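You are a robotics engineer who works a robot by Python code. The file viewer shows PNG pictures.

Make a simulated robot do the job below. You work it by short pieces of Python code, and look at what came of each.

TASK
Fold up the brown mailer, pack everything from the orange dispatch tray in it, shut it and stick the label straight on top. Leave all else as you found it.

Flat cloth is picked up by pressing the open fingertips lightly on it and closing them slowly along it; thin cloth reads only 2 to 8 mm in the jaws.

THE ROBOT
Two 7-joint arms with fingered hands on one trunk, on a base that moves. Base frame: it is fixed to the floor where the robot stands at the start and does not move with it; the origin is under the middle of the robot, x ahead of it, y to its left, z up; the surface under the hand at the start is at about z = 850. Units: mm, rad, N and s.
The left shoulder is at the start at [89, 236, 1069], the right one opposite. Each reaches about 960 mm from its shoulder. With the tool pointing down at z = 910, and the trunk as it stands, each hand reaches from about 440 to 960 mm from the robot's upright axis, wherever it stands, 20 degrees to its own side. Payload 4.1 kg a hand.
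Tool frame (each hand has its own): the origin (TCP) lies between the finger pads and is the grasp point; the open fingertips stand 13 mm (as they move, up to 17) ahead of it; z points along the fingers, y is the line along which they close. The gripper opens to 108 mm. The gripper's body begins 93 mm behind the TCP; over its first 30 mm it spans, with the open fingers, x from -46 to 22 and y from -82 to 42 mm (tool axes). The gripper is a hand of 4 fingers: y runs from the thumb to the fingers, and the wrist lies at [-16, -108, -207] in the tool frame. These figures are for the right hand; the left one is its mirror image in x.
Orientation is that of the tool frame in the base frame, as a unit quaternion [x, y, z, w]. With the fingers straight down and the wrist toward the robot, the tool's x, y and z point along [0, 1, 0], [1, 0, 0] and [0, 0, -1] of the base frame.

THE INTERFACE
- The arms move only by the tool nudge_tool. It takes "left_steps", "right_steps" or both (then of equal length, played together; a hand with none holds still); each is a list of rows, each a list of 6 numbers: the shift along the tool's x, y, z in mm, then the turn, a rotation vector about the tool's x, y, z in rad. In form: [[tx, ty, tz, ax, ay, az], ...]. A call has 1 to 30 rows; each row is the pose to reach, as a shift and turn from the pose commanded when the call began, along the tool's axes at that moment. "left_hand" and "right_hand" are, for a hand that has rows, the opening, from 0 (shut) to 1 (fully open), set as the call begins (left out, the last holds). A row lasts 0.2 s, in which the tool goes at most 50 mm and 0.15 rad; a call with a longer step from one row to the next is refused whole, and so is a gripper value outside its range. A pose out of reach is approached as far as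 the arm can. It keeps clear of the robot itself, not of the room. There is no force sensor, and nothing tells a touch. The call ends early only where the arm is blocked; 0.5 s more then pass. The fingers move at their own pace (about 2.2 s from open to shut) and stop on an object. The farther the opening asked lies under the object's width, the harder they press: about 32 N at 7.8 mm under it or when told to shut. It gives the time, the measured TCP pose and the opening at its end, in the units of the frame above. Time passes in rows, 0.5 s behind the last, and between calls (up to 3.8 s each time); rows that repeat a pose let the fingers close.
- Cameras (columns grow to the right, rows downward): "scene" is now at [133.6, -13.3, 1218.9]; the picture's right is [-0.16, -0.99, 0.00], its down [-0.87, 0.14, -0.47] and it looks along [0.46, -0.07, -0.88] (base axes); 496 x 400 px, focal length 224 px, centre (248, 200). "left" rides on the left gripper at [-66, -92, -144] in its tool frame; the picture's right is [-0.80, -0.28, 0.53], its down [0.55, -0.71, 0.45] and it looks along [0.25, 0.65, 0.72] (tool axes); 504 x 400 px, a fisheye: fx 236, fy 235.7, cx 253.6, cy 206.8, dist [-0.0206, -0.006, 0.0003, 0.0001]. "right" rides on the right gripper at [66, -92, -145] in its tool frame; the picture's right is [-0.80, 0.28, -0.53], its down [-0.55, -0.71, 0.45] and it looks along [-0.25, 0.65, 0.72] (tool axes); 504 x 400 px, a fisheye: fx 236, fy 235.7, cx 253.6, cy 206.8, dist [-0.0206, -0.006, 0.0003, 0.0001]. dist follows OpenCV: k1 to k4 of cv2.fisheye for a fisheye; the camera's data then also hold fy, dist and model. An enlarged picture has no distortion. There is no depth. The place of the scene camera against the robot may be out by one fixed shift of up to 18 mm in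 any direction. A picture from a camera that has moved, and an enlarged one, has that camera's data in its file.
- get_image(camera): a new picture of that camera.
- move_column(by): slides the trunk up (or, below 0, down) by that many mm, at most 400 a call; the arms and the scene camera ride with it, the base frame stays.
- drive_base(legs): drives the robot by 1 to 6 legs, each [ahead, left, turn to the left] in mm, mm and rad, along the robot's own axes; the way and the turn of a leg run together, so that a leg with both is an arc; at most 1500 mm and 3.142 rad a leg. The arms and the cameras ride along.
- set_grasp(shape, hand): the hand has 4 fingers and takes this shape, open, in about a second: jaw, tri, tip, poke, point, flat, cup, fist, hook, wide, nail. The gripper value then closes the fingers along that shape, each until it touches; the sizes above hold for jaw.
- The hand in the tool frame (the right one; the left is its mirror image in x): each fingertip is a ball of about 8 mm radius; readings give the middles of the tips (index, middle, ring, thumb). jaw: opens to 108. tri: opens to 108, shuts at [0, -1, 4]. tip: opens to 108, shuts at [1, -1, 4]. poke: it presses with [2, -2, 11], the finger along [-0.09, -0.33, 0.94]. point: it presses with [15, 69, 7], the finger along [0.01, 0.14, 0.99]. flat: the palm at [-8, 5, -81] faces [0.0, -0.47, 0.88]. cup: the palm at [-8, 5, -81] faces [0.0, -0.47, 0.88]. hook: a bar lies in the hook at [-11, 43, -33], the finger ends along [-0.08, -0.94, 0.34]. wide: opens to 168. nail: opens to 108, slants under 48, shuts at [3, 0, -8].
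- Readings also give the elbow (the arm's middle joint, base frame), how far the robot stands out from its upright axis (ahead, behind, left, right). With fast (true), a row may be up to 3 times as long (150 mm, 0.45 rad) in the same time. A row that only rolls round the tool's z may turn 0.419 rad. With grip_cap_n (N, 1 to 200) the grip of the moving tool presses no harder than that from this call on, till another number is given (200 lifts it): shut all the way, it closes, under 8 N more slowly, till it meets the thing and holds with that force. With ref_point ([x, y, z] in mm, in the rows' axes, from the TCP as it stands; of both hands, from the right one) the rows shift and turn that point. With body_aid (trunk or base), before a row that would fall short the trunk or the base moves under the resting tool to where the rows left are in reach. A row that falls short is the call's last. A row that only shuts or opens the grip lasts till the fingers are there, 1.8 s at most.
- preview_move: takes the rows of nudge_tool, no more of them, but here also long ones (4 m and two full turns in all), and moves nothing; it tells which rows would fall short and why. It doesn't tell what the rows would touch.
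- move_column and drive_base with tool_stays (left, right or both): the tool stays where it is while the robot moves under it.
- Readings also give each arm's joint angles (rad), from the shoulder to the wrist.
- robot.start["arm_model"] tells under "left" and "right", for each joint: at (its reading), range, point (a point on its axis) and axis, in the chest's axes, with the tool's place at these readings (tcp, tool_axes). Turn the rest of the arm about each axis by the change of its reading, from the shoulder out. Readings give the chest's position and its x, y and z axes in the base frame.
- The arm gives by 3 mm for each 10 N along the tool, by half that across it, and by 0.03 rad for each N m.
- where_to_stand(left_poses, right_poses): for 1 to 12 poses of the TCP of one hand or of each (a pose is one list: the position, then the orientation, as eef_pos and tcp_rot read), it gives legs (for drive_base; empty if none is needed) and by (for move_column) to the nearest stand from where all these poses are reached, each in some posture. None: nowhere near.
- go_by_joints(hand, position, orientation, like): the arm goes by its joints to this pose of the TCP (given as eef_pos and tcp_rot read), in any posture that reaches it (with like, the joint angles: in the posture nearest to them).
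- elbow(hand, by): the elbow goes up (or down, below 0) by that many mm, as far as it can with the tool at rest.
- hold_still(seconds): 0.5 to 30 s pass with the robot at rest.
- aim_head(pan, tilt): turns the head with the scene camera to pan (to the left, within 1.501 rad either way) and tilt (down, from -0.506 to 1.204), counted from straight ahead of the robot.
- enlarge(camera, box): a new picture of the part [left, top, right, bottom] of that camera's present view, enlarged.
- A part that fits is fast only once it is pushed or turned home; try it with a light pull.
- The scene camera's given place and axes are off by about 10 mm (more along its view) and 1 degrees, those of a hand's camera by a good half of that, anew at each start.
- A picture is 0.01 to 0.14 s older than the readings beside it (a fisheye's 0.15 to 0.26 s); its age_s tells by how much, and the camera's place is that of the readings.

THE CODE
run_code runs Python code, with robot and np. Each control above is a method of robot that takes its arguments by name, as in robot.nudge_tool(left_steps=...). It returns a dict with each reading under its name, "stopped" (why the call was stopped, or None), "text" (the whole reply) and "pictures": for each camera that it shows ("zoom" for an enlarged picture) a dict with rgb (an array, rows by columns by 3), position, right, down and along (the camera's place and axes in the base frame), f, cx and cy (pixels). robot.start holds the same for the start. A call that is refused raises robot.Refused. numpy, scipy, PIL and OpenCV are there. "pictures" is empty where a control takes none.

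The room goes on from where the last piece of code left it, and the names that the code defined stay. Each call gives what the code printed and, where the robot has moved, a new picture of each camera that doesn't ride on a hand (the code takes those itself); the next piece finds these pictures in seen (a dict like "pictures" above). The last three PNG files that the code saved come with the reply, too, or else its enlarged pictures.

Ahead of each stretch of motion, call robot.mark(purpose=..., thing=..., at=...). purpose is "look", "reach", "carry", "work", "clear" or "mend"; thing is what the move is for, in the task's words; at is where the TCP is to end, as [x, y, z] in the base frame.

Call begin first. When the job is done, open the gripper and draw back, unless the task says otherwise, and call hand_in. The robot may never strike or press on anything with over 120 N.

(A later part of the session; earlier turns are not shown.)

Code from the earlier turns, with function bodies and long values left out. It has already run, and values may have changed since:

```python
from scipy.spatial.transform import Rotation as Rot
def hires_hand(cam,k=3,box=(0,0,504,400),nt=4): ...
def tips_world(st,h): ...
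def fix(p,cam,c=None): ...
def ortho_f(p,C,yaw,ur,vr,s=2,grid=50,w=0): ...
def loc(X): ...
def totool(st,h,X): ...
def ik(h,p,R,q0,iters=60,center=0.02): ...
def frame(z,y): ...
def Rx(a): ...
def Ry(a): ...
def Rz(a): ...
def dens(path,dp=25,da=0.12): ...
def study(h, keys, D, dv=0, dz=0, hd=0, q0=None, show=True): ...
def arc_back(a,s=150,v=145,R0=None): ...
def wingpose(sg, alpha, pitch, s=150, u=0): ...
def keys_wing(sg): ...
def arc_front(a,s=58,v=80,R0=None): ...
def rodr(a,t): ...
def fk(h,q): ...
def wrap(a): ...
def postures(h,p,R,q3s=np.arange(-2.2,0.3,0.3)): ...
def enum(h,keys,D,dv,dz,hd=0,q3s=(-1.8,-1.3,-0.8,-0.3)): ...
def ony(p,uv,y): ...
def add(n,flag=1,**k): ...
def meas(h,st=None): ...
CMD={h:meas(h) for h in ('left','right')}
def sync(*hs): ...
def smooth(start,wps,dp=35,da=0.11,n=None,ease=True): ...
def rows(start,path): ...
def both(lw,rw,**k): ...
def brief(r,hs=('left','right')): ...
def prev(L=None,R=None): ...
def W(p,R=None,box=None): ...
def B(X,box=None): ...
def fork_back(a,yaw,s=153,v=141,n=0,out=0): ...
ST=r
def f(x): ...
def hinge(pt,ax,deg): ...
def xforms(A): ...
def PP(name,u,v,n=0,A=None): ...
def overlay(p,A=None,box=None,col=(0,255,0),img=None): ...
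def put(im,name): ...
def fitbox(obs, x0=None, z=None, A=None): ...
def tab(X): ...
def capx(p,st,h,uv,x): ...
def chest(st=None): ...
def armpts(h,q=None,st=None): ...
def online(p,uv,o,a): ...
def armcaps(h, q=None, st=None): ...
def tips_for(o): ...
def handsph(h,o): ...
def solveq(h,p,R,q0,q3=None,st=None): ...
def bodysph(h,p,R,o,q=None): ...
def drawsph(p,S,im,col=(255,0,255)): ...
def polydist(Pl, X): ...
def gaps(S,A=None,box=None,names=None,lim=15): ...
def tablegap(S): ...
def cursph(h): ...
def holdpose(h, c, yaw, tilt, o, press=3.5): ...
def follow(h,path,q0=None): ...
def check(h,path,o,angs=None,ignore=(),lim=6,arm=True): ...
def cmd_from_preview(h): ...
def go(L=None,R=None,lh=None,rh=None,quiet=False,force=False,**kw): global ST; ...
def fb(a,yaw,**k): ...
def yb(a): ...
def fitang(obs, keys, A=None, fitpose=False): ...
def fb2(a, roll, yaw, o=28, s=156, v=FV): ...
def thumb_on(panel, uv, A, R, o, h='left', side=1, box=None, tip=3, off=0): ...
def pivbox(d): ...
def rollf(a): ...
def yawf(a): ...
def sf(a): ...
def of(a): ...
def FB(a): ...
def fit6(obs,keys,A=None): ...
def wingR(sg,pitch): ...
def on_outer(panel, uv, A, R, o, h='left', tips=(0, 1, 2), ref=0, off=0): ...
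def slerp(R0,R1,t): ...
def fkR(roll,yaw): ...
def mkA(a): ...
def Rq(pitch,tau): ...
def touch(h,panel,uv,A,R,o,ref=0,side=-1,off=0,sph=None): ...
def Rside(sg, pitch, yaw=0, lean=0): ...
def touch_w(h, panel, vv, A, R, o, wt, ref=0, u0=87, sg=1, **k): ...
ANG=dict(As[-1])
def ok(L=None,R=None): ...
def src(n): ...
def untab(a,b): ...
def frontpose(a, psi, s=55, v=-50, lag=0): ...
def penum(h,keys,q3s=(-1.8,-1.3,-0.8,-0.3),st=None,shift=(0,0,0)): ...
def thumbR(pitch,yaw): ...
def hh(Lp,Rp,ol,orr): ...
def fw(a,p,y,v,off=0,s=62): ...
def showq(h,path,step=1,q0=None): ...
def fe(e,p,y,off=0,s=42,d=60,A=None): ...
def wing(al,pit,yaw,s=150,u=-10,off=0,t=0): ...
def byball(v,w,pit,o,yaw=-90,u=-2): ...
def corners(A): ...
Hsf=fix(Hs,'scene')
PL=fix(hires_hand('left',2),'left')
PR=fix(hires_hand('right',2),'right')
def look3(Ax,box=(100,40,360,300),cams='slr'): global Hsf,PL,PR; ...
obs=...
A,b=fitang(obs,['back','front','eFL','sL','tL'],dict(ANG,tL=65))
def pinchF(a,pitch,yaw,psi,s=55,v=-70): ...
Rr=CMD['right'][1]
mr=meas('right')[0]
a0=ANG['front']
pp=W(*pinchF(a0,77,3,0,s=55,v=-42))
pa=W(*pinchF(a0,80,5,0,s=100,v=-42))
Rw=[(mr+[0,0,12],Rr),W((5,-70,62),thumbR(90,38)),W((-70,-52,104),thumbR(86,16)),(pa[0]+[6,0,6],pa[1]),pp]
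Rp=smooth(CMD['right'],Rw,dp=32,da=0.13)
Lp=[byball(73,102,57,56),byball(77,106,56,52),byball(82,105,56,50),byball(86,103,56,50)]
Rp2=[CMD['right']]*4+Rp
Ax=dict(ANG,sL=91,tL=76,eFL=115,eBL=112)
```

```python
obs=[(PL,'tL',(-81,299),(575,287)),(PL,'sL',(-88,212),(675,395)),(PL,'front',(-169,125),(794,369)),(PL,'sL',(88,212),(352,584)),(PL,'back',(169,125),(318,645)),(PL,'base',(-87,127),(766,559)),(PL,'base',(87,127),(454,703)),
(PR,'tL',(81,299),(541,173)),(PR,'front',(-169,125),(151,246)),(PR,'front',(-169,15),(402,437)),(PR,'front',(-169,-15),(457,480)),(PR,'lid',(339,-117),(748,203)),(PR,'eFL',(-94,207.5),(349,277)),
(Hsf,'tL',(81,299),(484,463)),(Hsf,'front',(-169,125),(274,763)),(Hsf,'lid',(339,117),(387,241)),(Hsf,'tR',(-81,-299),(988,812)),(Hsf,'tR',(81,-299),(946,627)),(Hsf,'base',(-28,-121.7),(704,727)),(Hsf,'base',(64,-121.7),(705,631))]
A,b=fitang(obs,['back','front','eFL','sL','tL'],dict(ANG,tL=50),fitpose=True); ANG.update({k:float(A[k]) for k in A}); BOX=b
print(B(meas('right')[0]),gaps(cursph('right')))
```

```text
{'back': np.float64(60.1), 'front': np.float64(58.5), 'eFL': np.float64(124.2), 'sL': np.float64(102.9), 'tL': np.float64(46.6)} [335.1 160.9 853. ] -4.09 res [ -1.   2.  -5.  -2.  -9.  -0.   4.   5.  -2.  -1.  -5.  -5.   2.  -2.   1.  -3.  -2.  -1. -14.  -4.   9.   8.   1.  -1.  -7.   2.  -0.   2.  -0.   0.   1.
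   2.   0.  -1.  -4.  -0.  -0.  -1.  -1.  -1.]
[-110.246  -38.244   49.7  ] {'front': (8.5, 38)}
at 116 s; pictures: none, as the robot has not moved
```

```python
def pF(a,pitch,dz=0,yaw=2): 
    p,R=W(*pinchF(a,pitch,yaw,0,s=55,v=-40)); return p+np.array([-1.2,-0.8,-1.2+dz]),R
Rp=[pF(62,76)]*5+[pF(69,79),pF(77,83),pF(84,87,-1),pF(89,89,-3),pF(89,89,-5)]
Lp=[byball(90,113,55,50),byball(98,123,53,50),byball(106,129,52,50)]
print(ok(Lp+[Lp[-1]]*7,Rp))
robot.mark(purpose='work',thing='front wall of the brown mailer (hold it upright)',at=[float(x) for x in Rp[-1][0]])
go(Lp,Rp,rh=0)
Ax=dict(ANG,sL=91,tL=36,eFL=91,eBL=95,front=89,back=66)
look3(Ax)
print([B(t).round(1) for t in tips_world(ST,'left')],[B(t).round(1) for t in tips_world(ST,'right')])
```

```text
OK
t 118.3 chest z 1160.2
left tcp [333.8 296.9 966. ] dev [1.1 1.2 0.9] rot dev [-0.004  0.005  0.004] open 51.0 q [ 0.54  0.88 -0.15  1.76  2.17 -1.34 -0.97] elb [ 46. 610. 974.]
right tcp [243.5 127.5 905. ] dev [0.2 1.  3.9] rot dev [ 0.003 -0.005  0.008] open 0.5 q [ 1.67  0.53 -1.52  2.05 -2.18  1.5  -1.21] elb [ 212. -184. 1234.]
[array([-19.5, 107.8, 129.8]), array([ -0.2, 107.6, 129.8]), array([ 16.5, 108. , 133.4]), array([ -8. , 159.8,  90.2])] [array([-84.7, -31.9,  48.6]), array([-83.6, -48.1,  48.6]), array([-83.9, -66.9,  51.4]), array([-97.8, -39.3,  49.5])]
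at 118 s; pictures: scene, s.png, l.png, r.png
```

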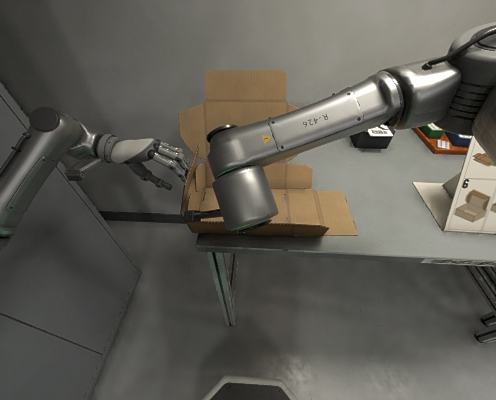

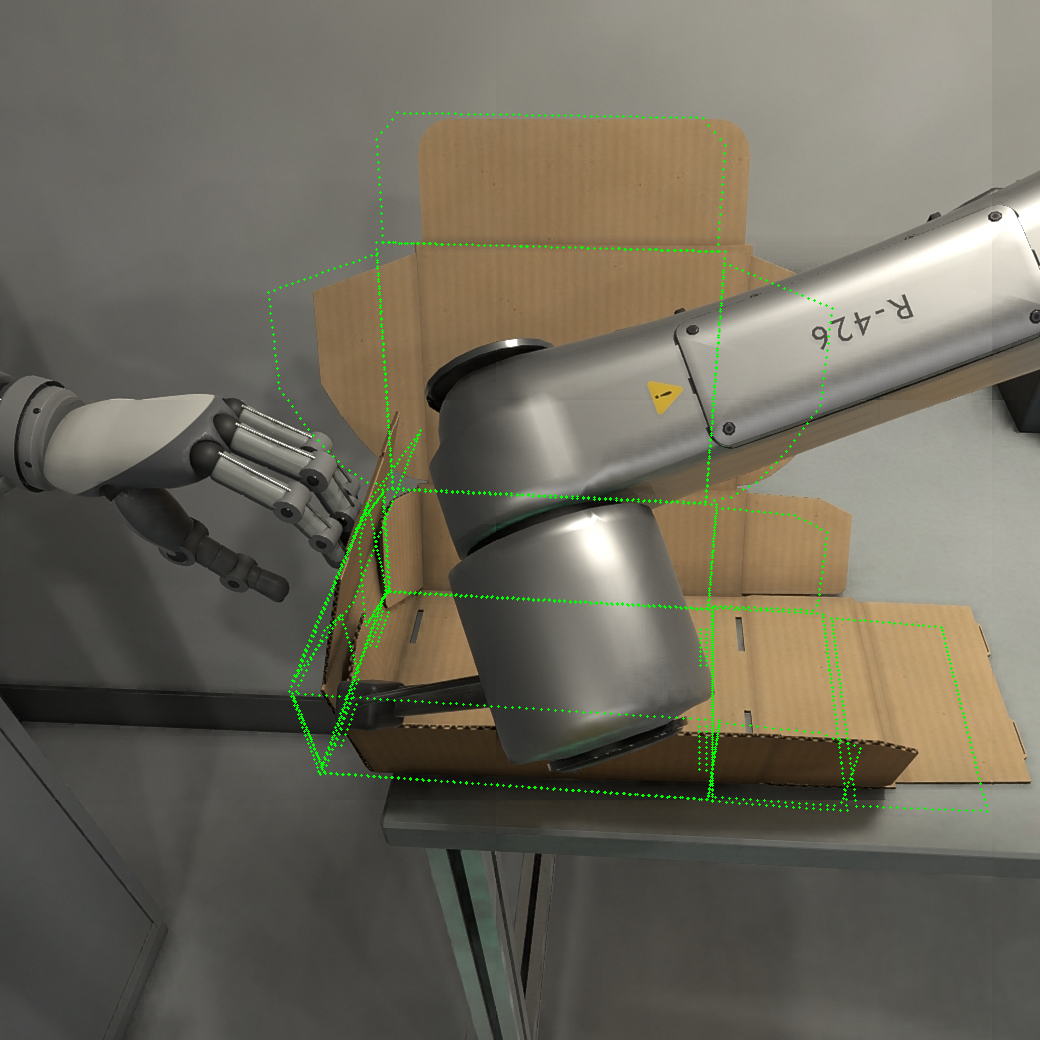

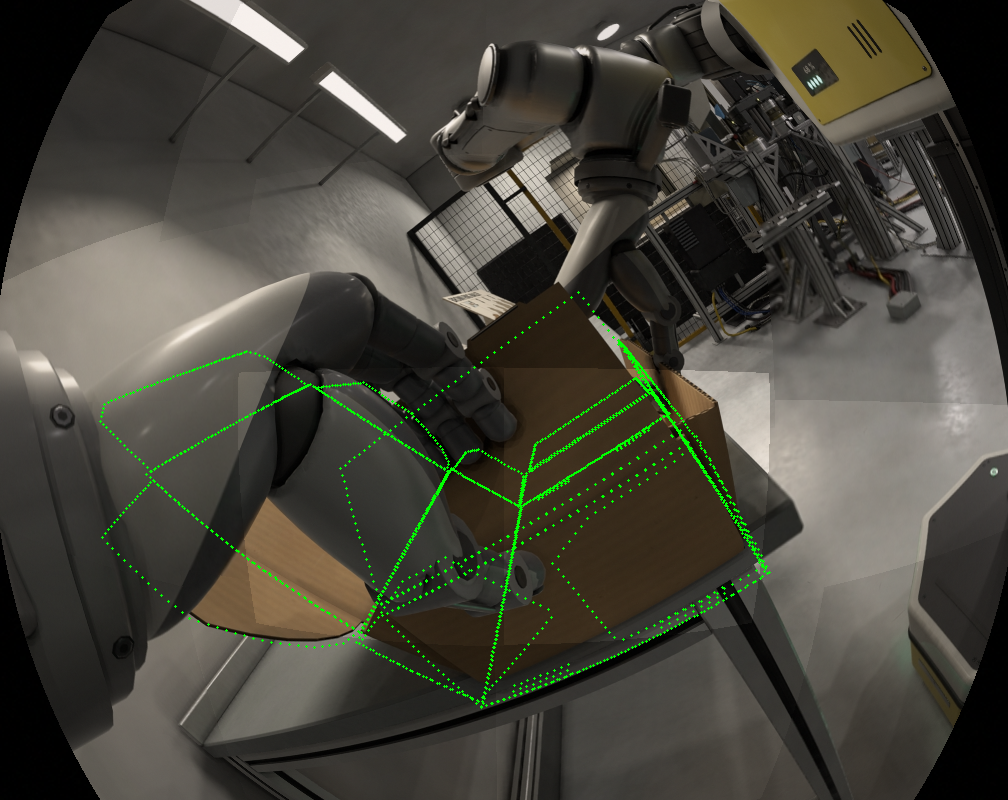

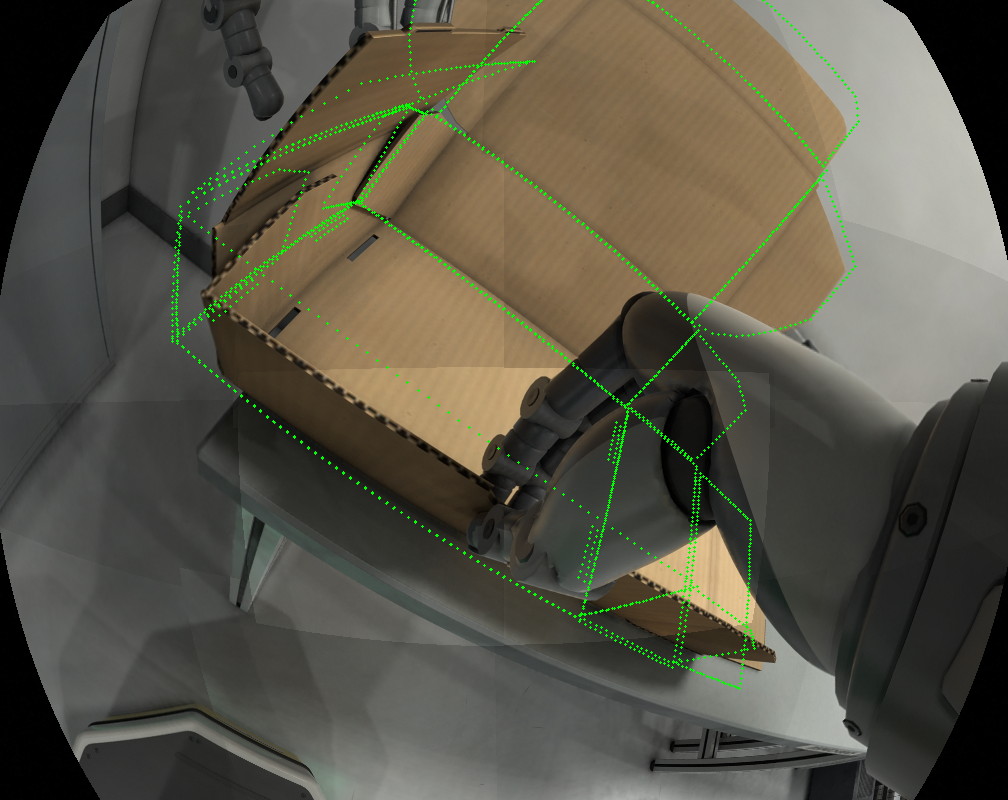

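```python
obs=[(PL,'tL',(-81,299),(559,282)),(PL,'front',(-169,125),(718,406)),(PL,'base',(87,127),(482,681)),(PL,'base',(-87,127),(739,541)),
(PR,'tL',(-81,299),(372,36)),(PR,'tL',(81,299),(522,32)),(PR,'front',(-169,125),(205,296)),(PR,'sL',(-88,212),(214,230)),(PR,'eFL',(-151.5,207.5),(335,176)),(PR,'base',(-28,121.7),(297,309)),(PR,'base',(28,121.7),(350,259)),(PR,'base',(64,121.7),(375,236)),(PR,'base',(-87,125),(220,371)),(PR,'lid',(339,-117),(817,183)),
(Hsf,'tL',(81,299),(397,412)),(Hsf,'lid',(339,117),(416,243)),(Hsf,'lid',(339,-117),(752,246)),(Hsf,'tR',(-81,-299),(1030,782)),(Hsf,'tR',(81,-299),(971,607)),(Hsf,'base',(-28,-121.7),(747,711)),(Hsf,'base',(64,-121.7),(738,617)),(Hsf,'base',(64,121.7),(420,611)),(Hsf,'base',(-87,125),(371,771)),(Hsf,'front',(-169,125),(345,725)),(Hsf,'eFR',(-151.5,-207.5),(917,750)),(Hsf,'eBL',(94,207.5),(388,607))]
BOX=[BOX[0]+[10,-25,0],BOX[1]]
A,b=fit6(obs,['back','front','eFL','eBL','sL','tL'],dict(Ax,front=76))
A,b=fitang(obs,['back','front','eFL','eBL','sL','tL'],dict(Ax,front=76),fitpose=True); ANG.update({k:float(A[k]) for k in A}); BOX=b
print(tab(BOX[0]),B(meas('right')[0]),gaps(cursph('right')),gaps(cursph('left')))
print([B(t).round(1) for t in tips_world(ST,'left')],[B(t).round(1) for t in tips_world(ST,'right')])
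put(overlay(PR),'r.png'); put(overlay(Hsf),'s.png')
```

```text
{'back': 60.1, 'front': 73.5, 'eFL': 86.8, 'eBL': 86.9, 'sL': 80.5, 'tL': 28.4} xy [343.9 131.7] yaw -1.3 dz,pitch,roll [-0.8 -0.2  0. ] res [-2. -1. -4. -4.  1. -1.  1.  3. -3.  1.  3.  1. -1. -1.  1. -2. -0.  0.  2.  0. -0.  1.  2. -0.  8.  5. -0.  1. -0. -1. -1.  0. -3. -1. -1.  0. -4. -0. -1.
  0. -1.  0.  0. -0.  4.  1. -3.  1.  1.  2. -0.  0.]
{'back': np.float64(60.1), 'front': np.float64(73.4), 'eFL': np.float64(87.1), 'eBL': np.float64(87.2), 'sL': np.float64(80.2), 'tL': np.float64(29.4)} [343.2 131.9 853. ] -1.31 res [-2. -2. -4. -7.  2. -2.  2.  1. -1. -0.  4.  1. -2. -3. -0. -4.  0. -1.  1. -0. -1.  1.  1. -1.  7.  5. -0.  0.  0. -1. -1. -0. -3. -1. -0.  0. -3. -0. -1.
  0. -1.  0. -0. -0.  4.  1. -4.  1.  1.  2. -0.  0.]
[ 125.6 -108.7] [-99.556  -6.644  52.   ] {'front': (-3.4, 36)} {'tL': (-0.7, 12)}
[array([-23. , 137.4, 129.8]), array([ -3.7, 136.3, 129.8]), array([ 13. , 135.9, 133.4]), array([ -9. , 188.8,  90.2])] [array([-94.9,   1. ,  48.6]), array([-94.6, -15.2,  48.6]), array([-95.8, -34. ,  51.4]), array([-108.3,   -5.7,   49.5])]
at 118 s; pictures: r.png, s.png
```

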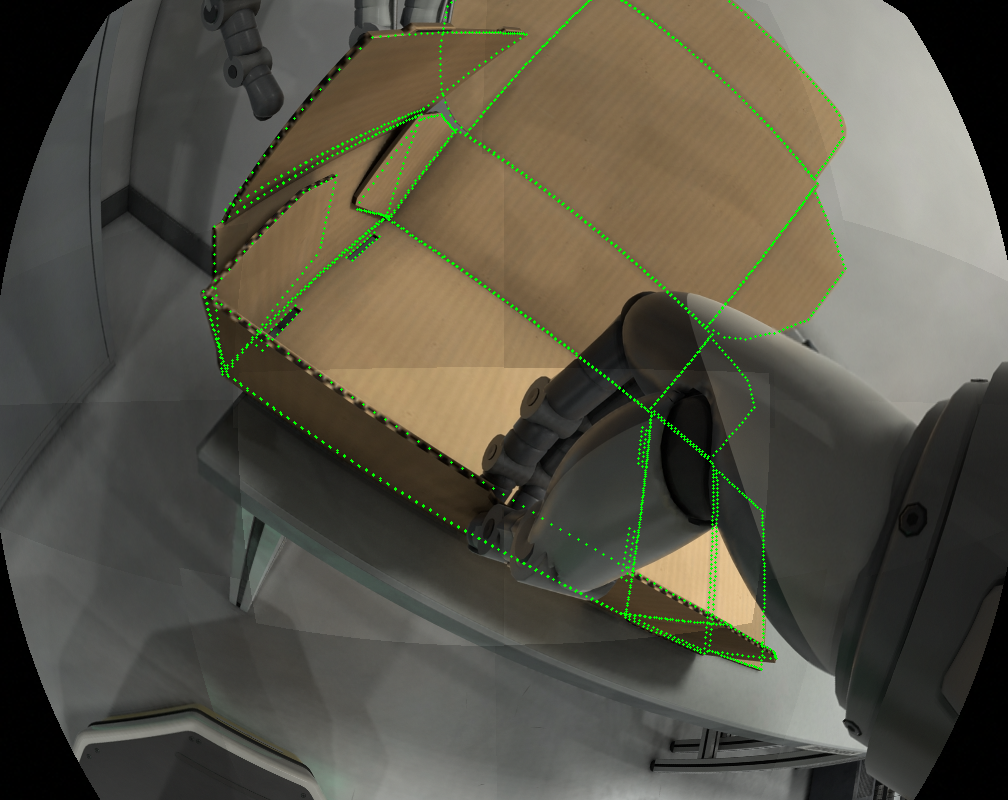

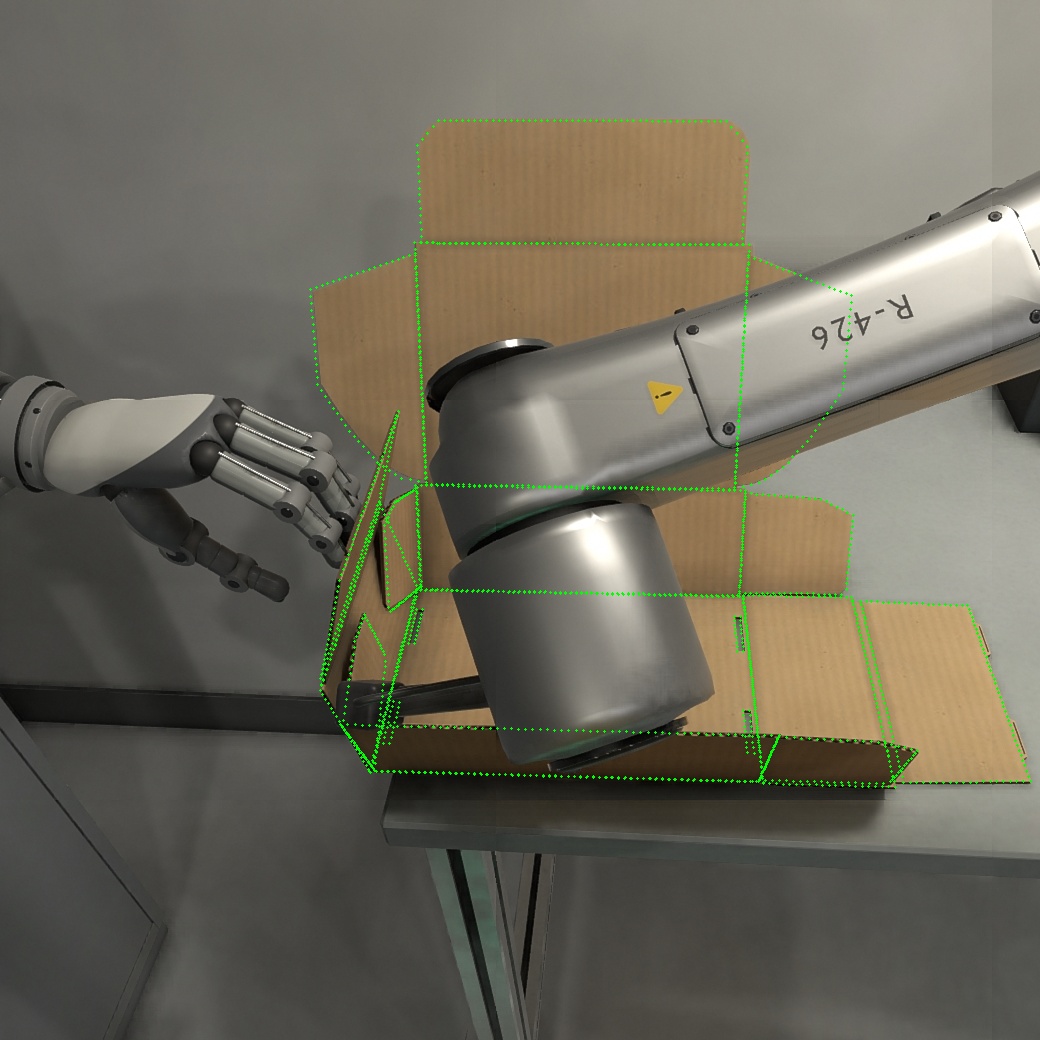

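```python
pr,Rr=CMD['right']; ub=Rz(BOX[1])@np.array([1,0,0.]); vb=Rz(BOX[1])@np.array([0,1,0.])
def rotv(R,deg): return Rot.from_rotvec(vb*np.radians(deg)).as_matrix()@R
Rp=[(pr+[0,0,-2.5],Rr),(pr+ub*5+[0,0,-2.2],rotv(Rr,2)),(pr+ub*10+[0,0,-1.8],rotv(Rr,4)),(pr+ub*14.5+[0,0,-1.5],rotv(Rr,6))]
Lp=[CMD['left']]*3+[byball(122,133,50,50),byball(107,133,51,50),byball(94,127,52,50),byball(84,118,53,50),byball(79,109,54,50),byball(77,102,54,50)]
print(ok(Lp,Rp+[Rp[-1]]*5))
robot.mark(purpose='work',thing='left inner wall of the brown mailer (roll over the front ear)',at=[float(x) for x in Lp[-1][0]])
go(Lp,Rp)
Ax=dict(ANG,sL=91,tL=78,eFL=90,eBL=135,front=88)
look3(Ax)
print([B(t).round(1) for t in tips_world(ST,'left')],[B(t).round(1) for t in tips_world(ST,'right')])
```

```text
OK
t 120.6 chest z 1156.9
left tcp [333.5 238.8 944.1] dev [-0.1  0.8  5. ] rot dev [-0.011 -0.001  0.   ] open 52.1 q [ 0.55  0.83 -0.26  1.86  2.04 -1.19 -0.89] elb [ 57. 594. 961.]
right tcp [258.5 127.6 905.7] dev [0.7 1.5 6.1] rot dev [ 0.001 -0.001  0.004] open 0.0 q [ 1.65  0.57 -1.5   1.94 -2.06  1.42 -1.35] elb [ 211. -196. 1234.]
[array([-21.3,  76.7, 107.6]), array([ -1.8,  76.3, 108.1]), array([ 15.2,  78.4, 110.9]), array([ -8.9, 131.5,  69. ])] [array([-81.7,   6.2,  50. ]), array([-82.1, -15.8,  49.4]), array([-82.4, -33.9,  52. ]), array([-95.3,  -5.5,  50.8])]
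at 121 s; pictures: scene, s.png, l.png, r.png
```

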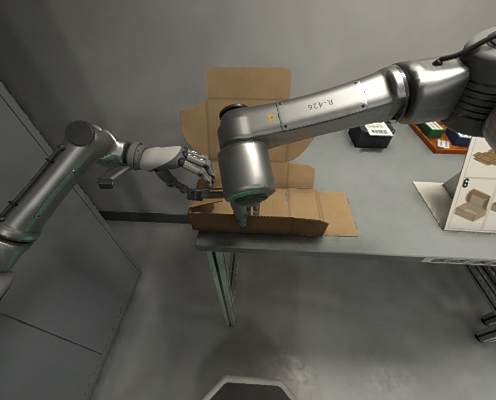

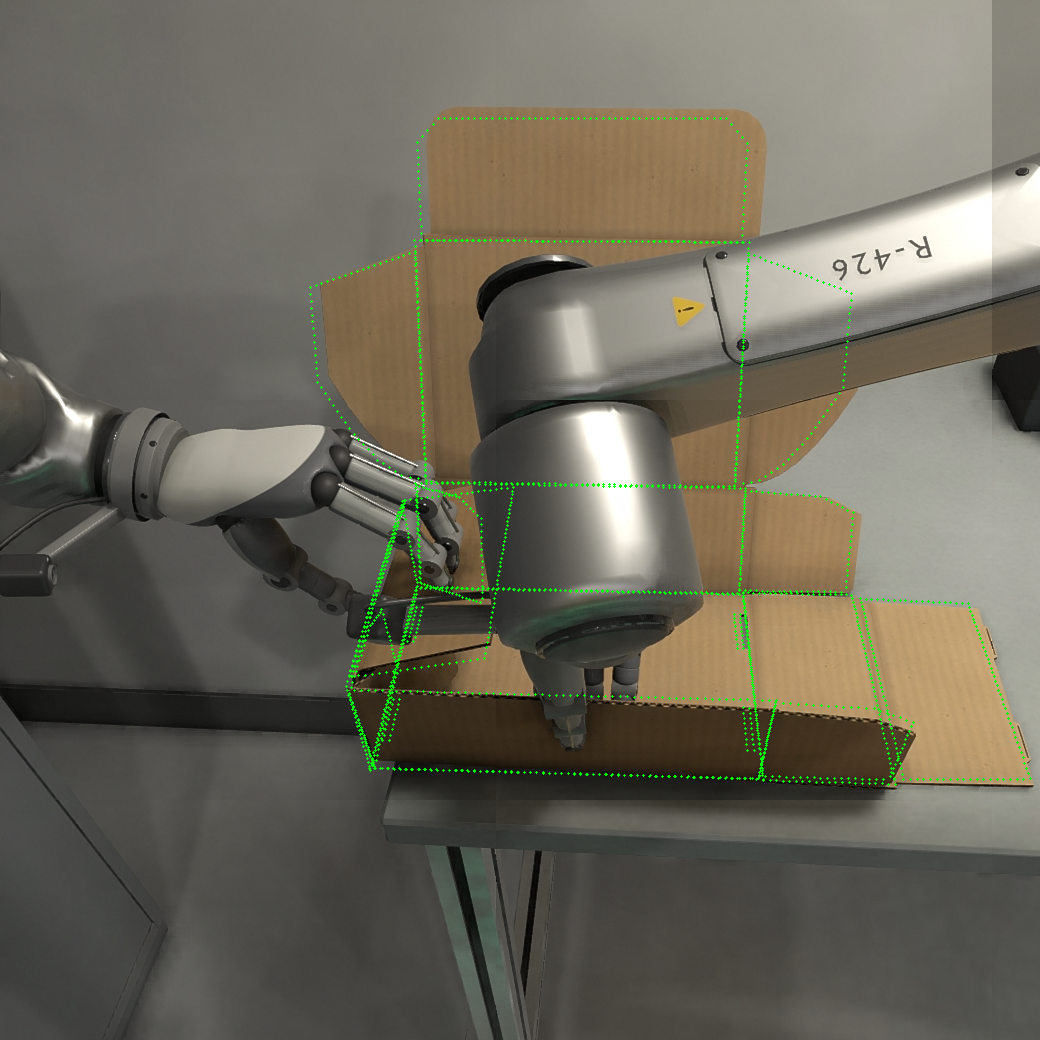

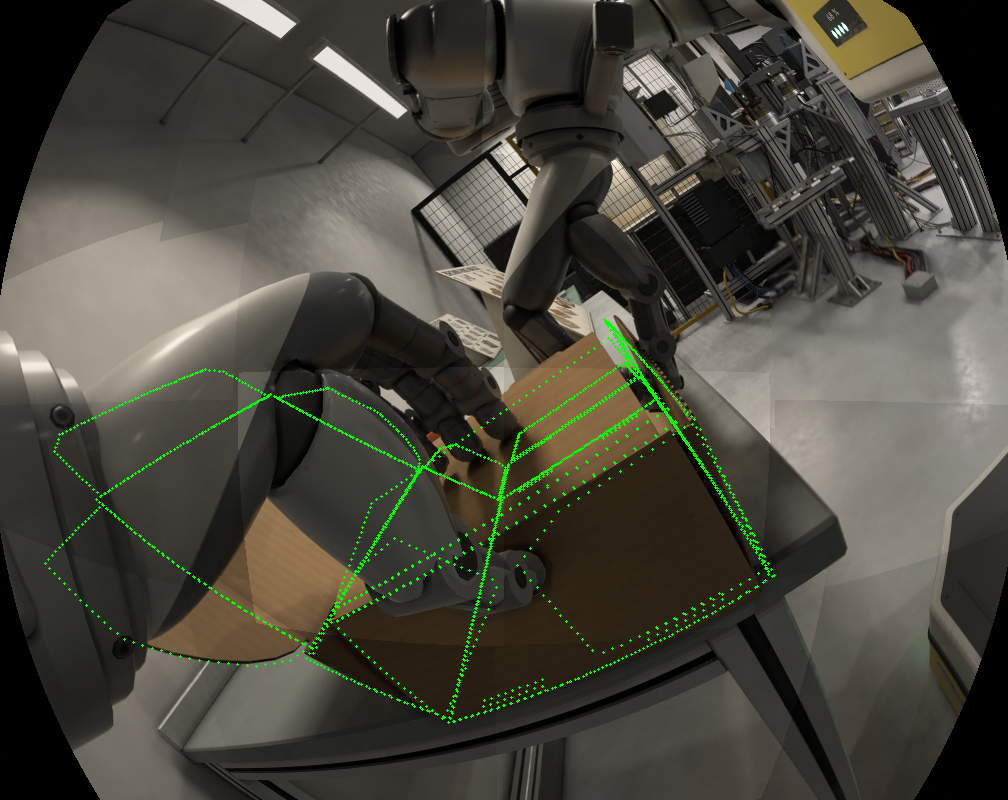

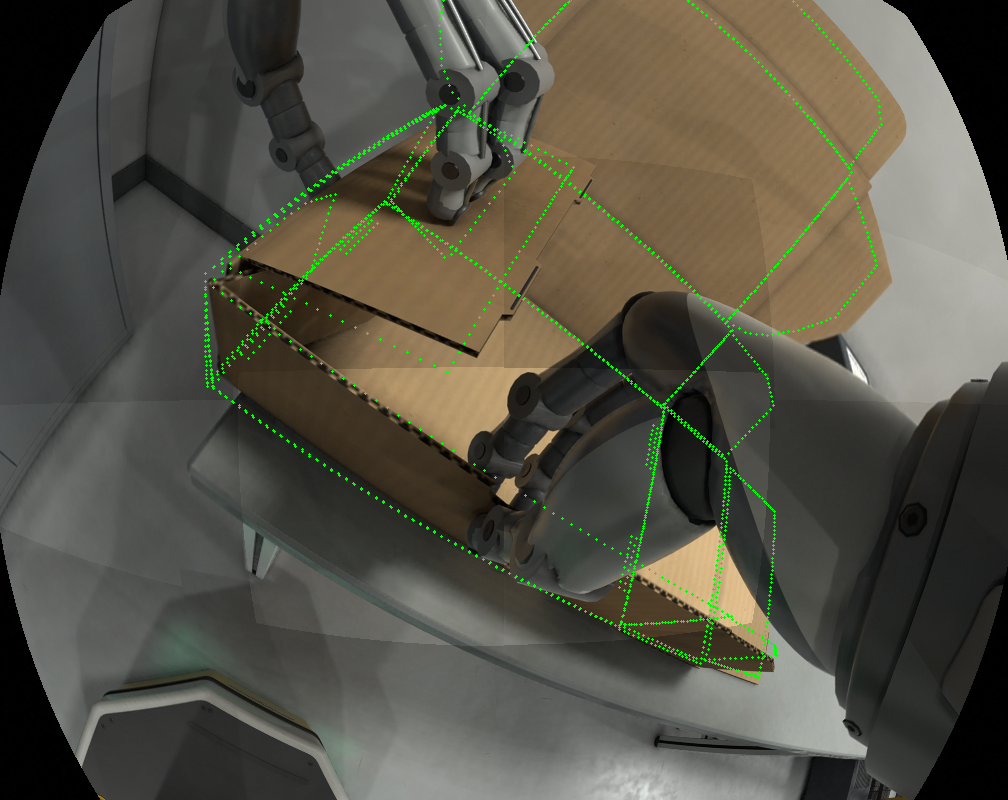

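```python
obs=[(PL,'tL',(-81,299),(594,331)),(PL,'front',(-169,125),(699,425)),(PL,'base',(87,127),(447,717)),(PL,'base',(-87,127),(765,566)),(PL,'sL',(-88,212),(677,433)),(PL,'back',(169,125),(305,653)),
(PR,'tL',(-81,299),(477,353)),(PR,'tL',(81,299),(596,162)),(PR,'front',(-169,125),(211,282)),(PR,'sL',(-88,212),(228,264)),(PR,'base',(-87,125),(220,375)),(PR,'lid',(339,-117),(871,186)),(PR,'fR',(306.5,-190.5),(892,279)),
(Hsf,'tL',(-81,299),(490,645)),(Hsf,'lid',(339,117),(425,235)),(Hsf,'tR',(-81,-299),(1033,785)),(Hsf,'tR',(81,-299),(976,609)),(Hsf,'base',(64,-121.7),(744,616)),(Hsf,'base',(-87,125),(376,760)),(Hsf,'front',(-169,125),(354,687)),(Hsf,'eFR',(-151.5,-207.5),(915,733)),(Hsf,'fL',(306.5,190.5),(321,281))]
A,b=fit6(obs,['back','front','sL','tL'],Ax)
A,b=fitang(obs,['back','front','sL','tL'],Ax,fitpose=True); ANG.update({k:float(A[k]) for k in A}); BOX=b
print(tab(BOX[0]),B(meas('right')[0]),gaps(cursph('right')),gaps(cursph('left')))
print([B(t).round(1) for t in tips_world(ST,'left')],[B(t).round(1) for t in tips_world(ST,'right')])
Z=fix(hires_hand('right',6,(90,100,260,230),nt=6),'right'); put(overlay(Z,dict(ANG,eFL=115)),'r.png'); put(Z['rgb'],'r2.png')
```

```text
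{'back': 63.7, 'front': 84.9, 'sL': 93.7, 'tL': 69.2} xy [346.9 128.5] yaw -3.0 dz,pitch,roll [-1.1 -0.3  0. ] res [ -2.  -1. -11.  -1.  -5.   0.  -8.  21.  -9.  -7.   2.  -4.  -4.   0.  -1.   1.  -1.  -0.  -0.   6.   3.   4.  -2.  -2.  -1.  -0.  -1.  -1.  -1.   0.  -0.
   3.   0.   1.  -0.  -0.   2.   1.  -4.   3.   1.   1.  -2.   2.]
{'back': np.float64(63.5), 'front': np.float64(84.6), 'sL': np.float64(93.1), 'tL': np.float64(70.4)} [345.7 128.3 853. ] -2.88 res [ -1.  -3.  -9.  -8.  -3.  -1.  -6.  17.  -8. -11.   2.  -5.  -4.   1.  -3.   1.  -3.   1.  -3.   4.   1.   5.  -2.  -3.  -1.  -1.  -2.  -1.  -1.   0.   2.
   2.   1.   1.  -0.  -0.   2.   2.  -4.   3.   2.   0.  -3.   2.]
[ 128.3 -112.1] [-87.03   -5.064  52.7  ] {'front': (-5.4, 36)} {'eFL': (0.4, 36), 'sL': (1.2, 36), 'pL': (9.1, 36), 'tL': (-1.3, 0)}
[array([-26.1,  79.6, 107.6]), array([ -6.6,  79.7, 108.1]), array([ 10.3,  82.2, 110.9]), array([-15.2, 134.7,  69. ])] [array([-84.5,   7.4,  50. ]), array([-84.3, -14.6,  49.4]), array([-84.1, -32.7,  52. ]), array([-97.7,  -4.7,  50.8])]
at 121 s; pictures: r.png, r2.png
```

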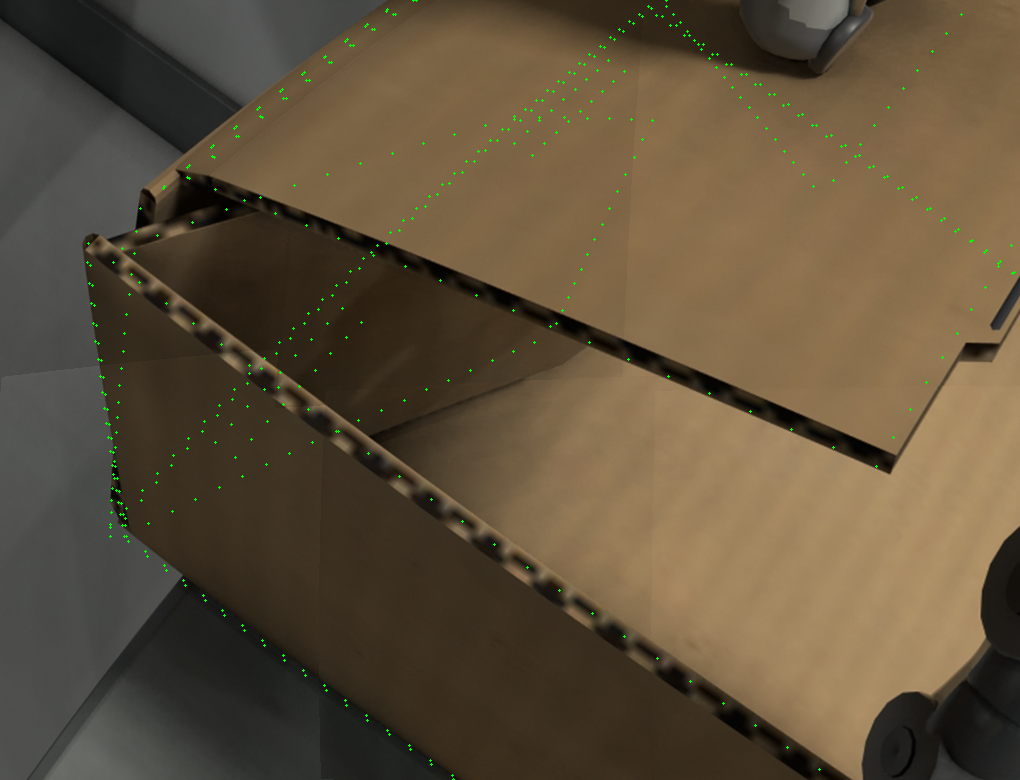

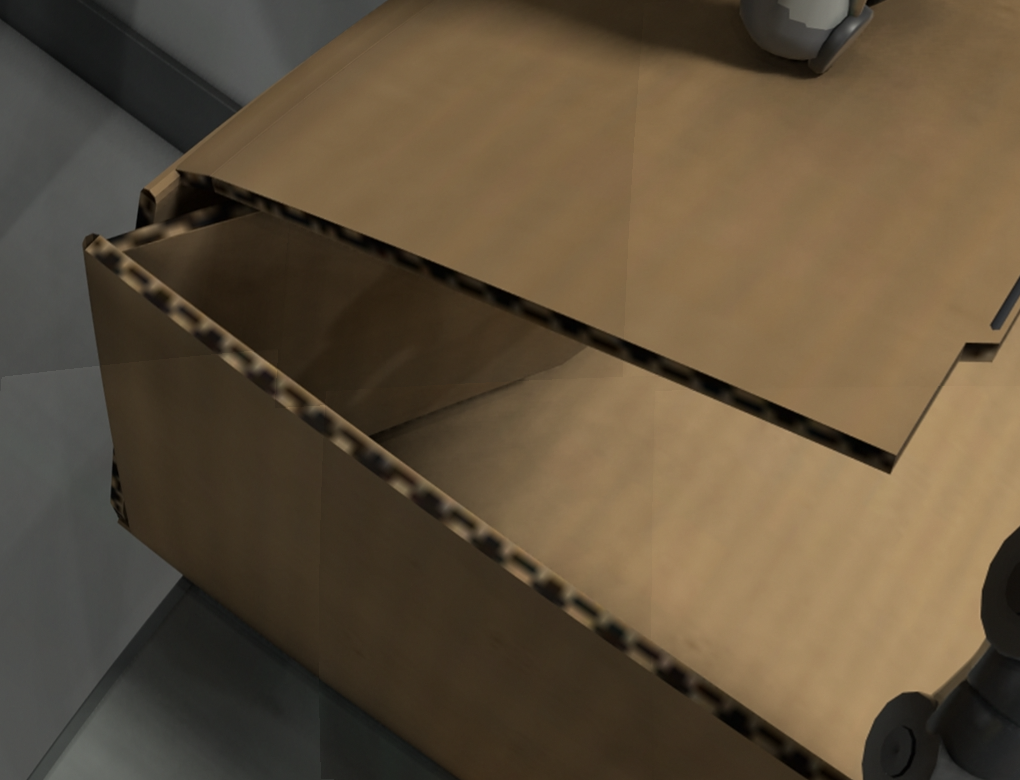

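```python
ANG['eFL']=122; ANG['eBL']=135
pr,Rr=CMD['right']; ub=Rz(BOX[1])@np.array([1,0,0.]); vb=Rz(BOX[1])@np.array([0,1,0.])
Lp=[byball(85,114,55,56),byball(100,128,53,56),byball(116,134,52,56),byball(122,135,52,56)]
Rp=[(pr,Rr)]*2+[(pr+ub*2.5,rotv(Rr,1.5)),(pr+ub*5.5,rotv(Rr,3))]
go(Lp,Rp,lh=56/108)
Ax=dict(ANG,sL=86,tL=32,eFL=89,eBL=90,front=89.5,back=62)
look3(Ax,cams='sr')
```

```text
t 122.2 chest z 1157.9
left tcp [342.  283.7 969.1] dev [ 0.6  2.2 -0. ] rot dev [-0.005  0.002  0.001] open 55.8 q [ 0.56  0.87 -0.17  1.77  2.15 -1.3  -0.94] elb [ 54. 606. 975.]
right tcp [263.6 127.3 905.5] dev [0.3 1.5 5.9] rot dev [0.003 0.    0.012] open 0.4 q [ 1.64  0.58 -1.49  1.89 -2.01  1.39 -1.43] elb [ 212. -204. 1232.]
at 122 s; pictures: scene, s.png, r.png
```

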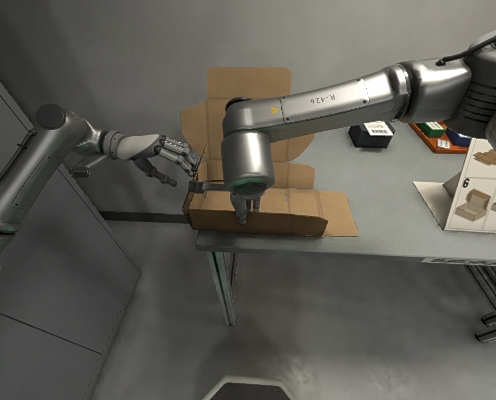

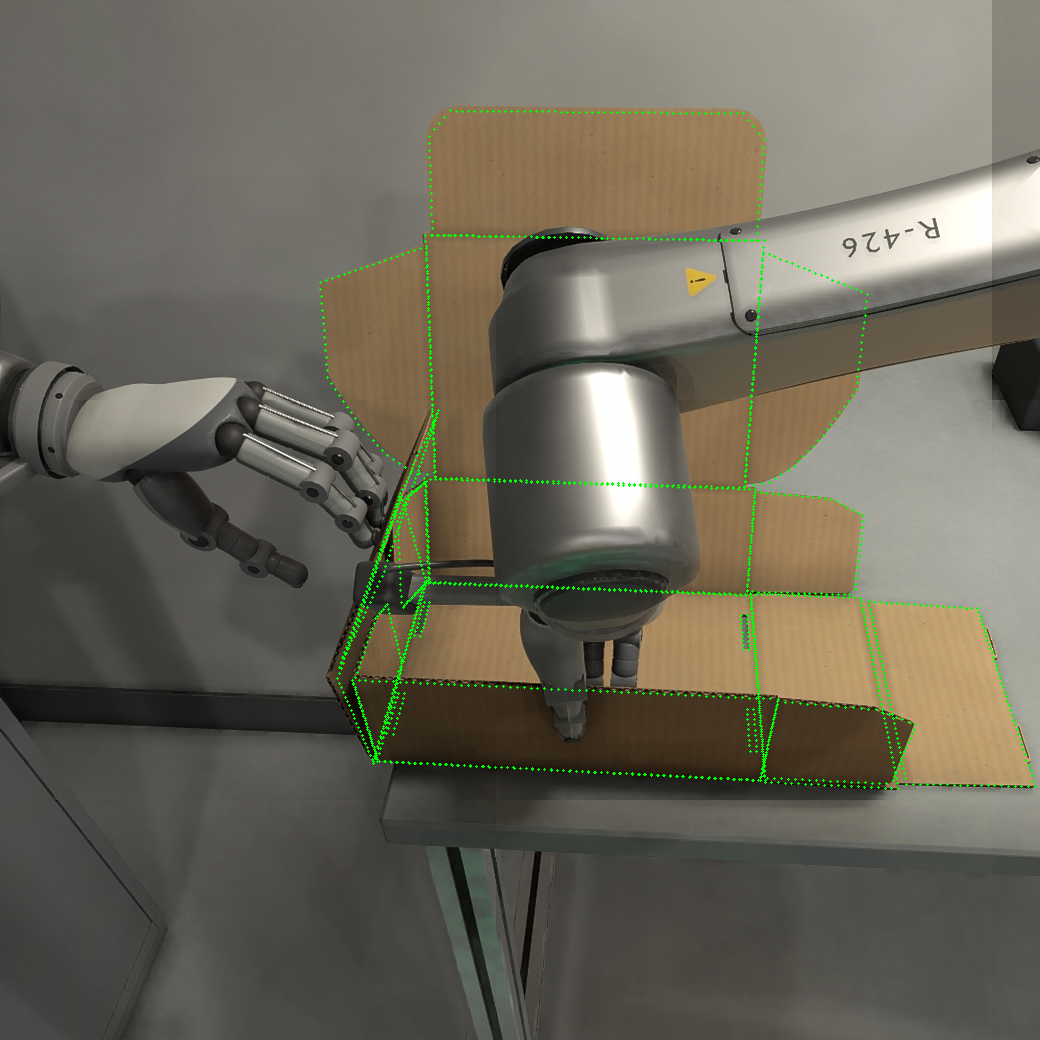

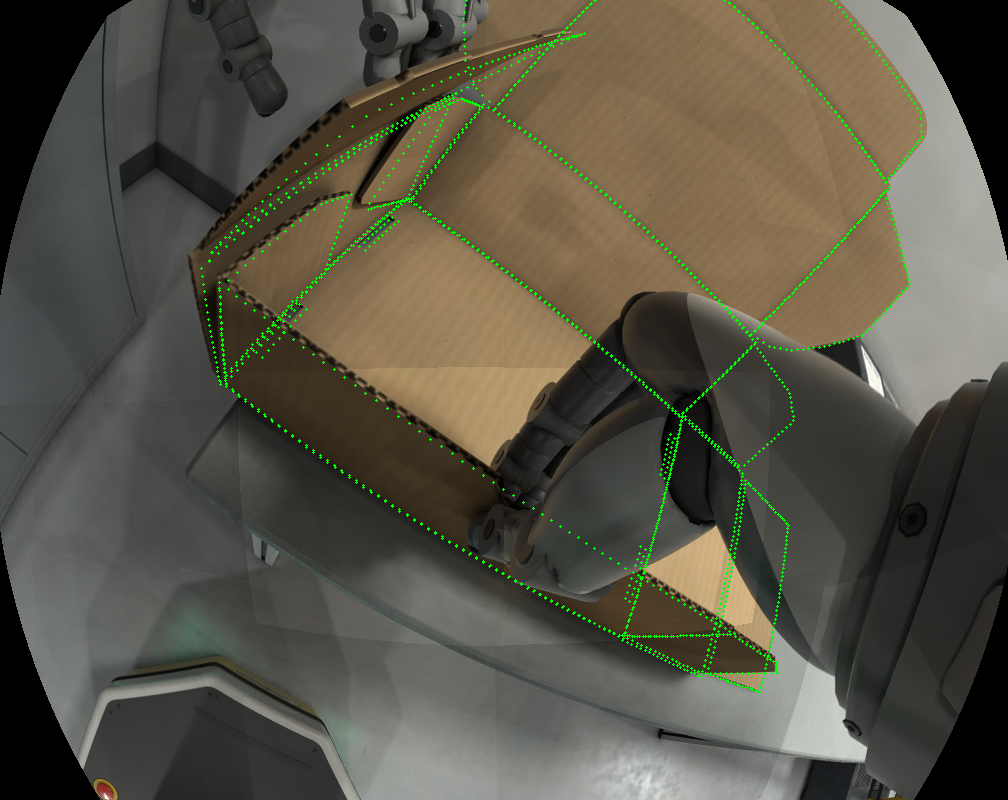

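```python
ANG['front']=90
Lp=[byball(v,w,p,56) for v,w,p in ((108,133,53),(94,127,54),(84,118,55),(79,109,56),(78,101,56),(78,94,56),(78,89,56))]
go(Lp)
Ax=dict(ANG,sL=91,tL=86,eFL=90,eBL=145,back=64)
look3(Ax)
print([B(t).round(1) for t in tips_world(ST,'left')])
```

```text
t 124.0 chest z 1158.1
left tcp [339.3 240.8 932.1] dev [0.1 2.  6.8] rot dev [-0.019 -0.005  0.004] open 57.7 q [ 0.57  0.81 -0.27  1.82  2.02 -1.23 -0.92] elb [ 62. 586. 958.]
right tcp [263.4 126.8 905.2] dev [0.1 1.  5.6] rot dev [ 0.004 -0.004  0.006] open 0.2 q [ 1.64  0.58 -1.49  1.89 -2.01  1.39 -1.42] elb [ 212. -204. 1232.]
[array([-19.9,  80.4,  96.7]), array([-1.9, 78.2, 98.9]), array([14.7, 82.2, 99.2]), array([ -9.9, 140. ,  55.9])]
at 124 s; pictures: scene, s.png, l.png, r.png
```

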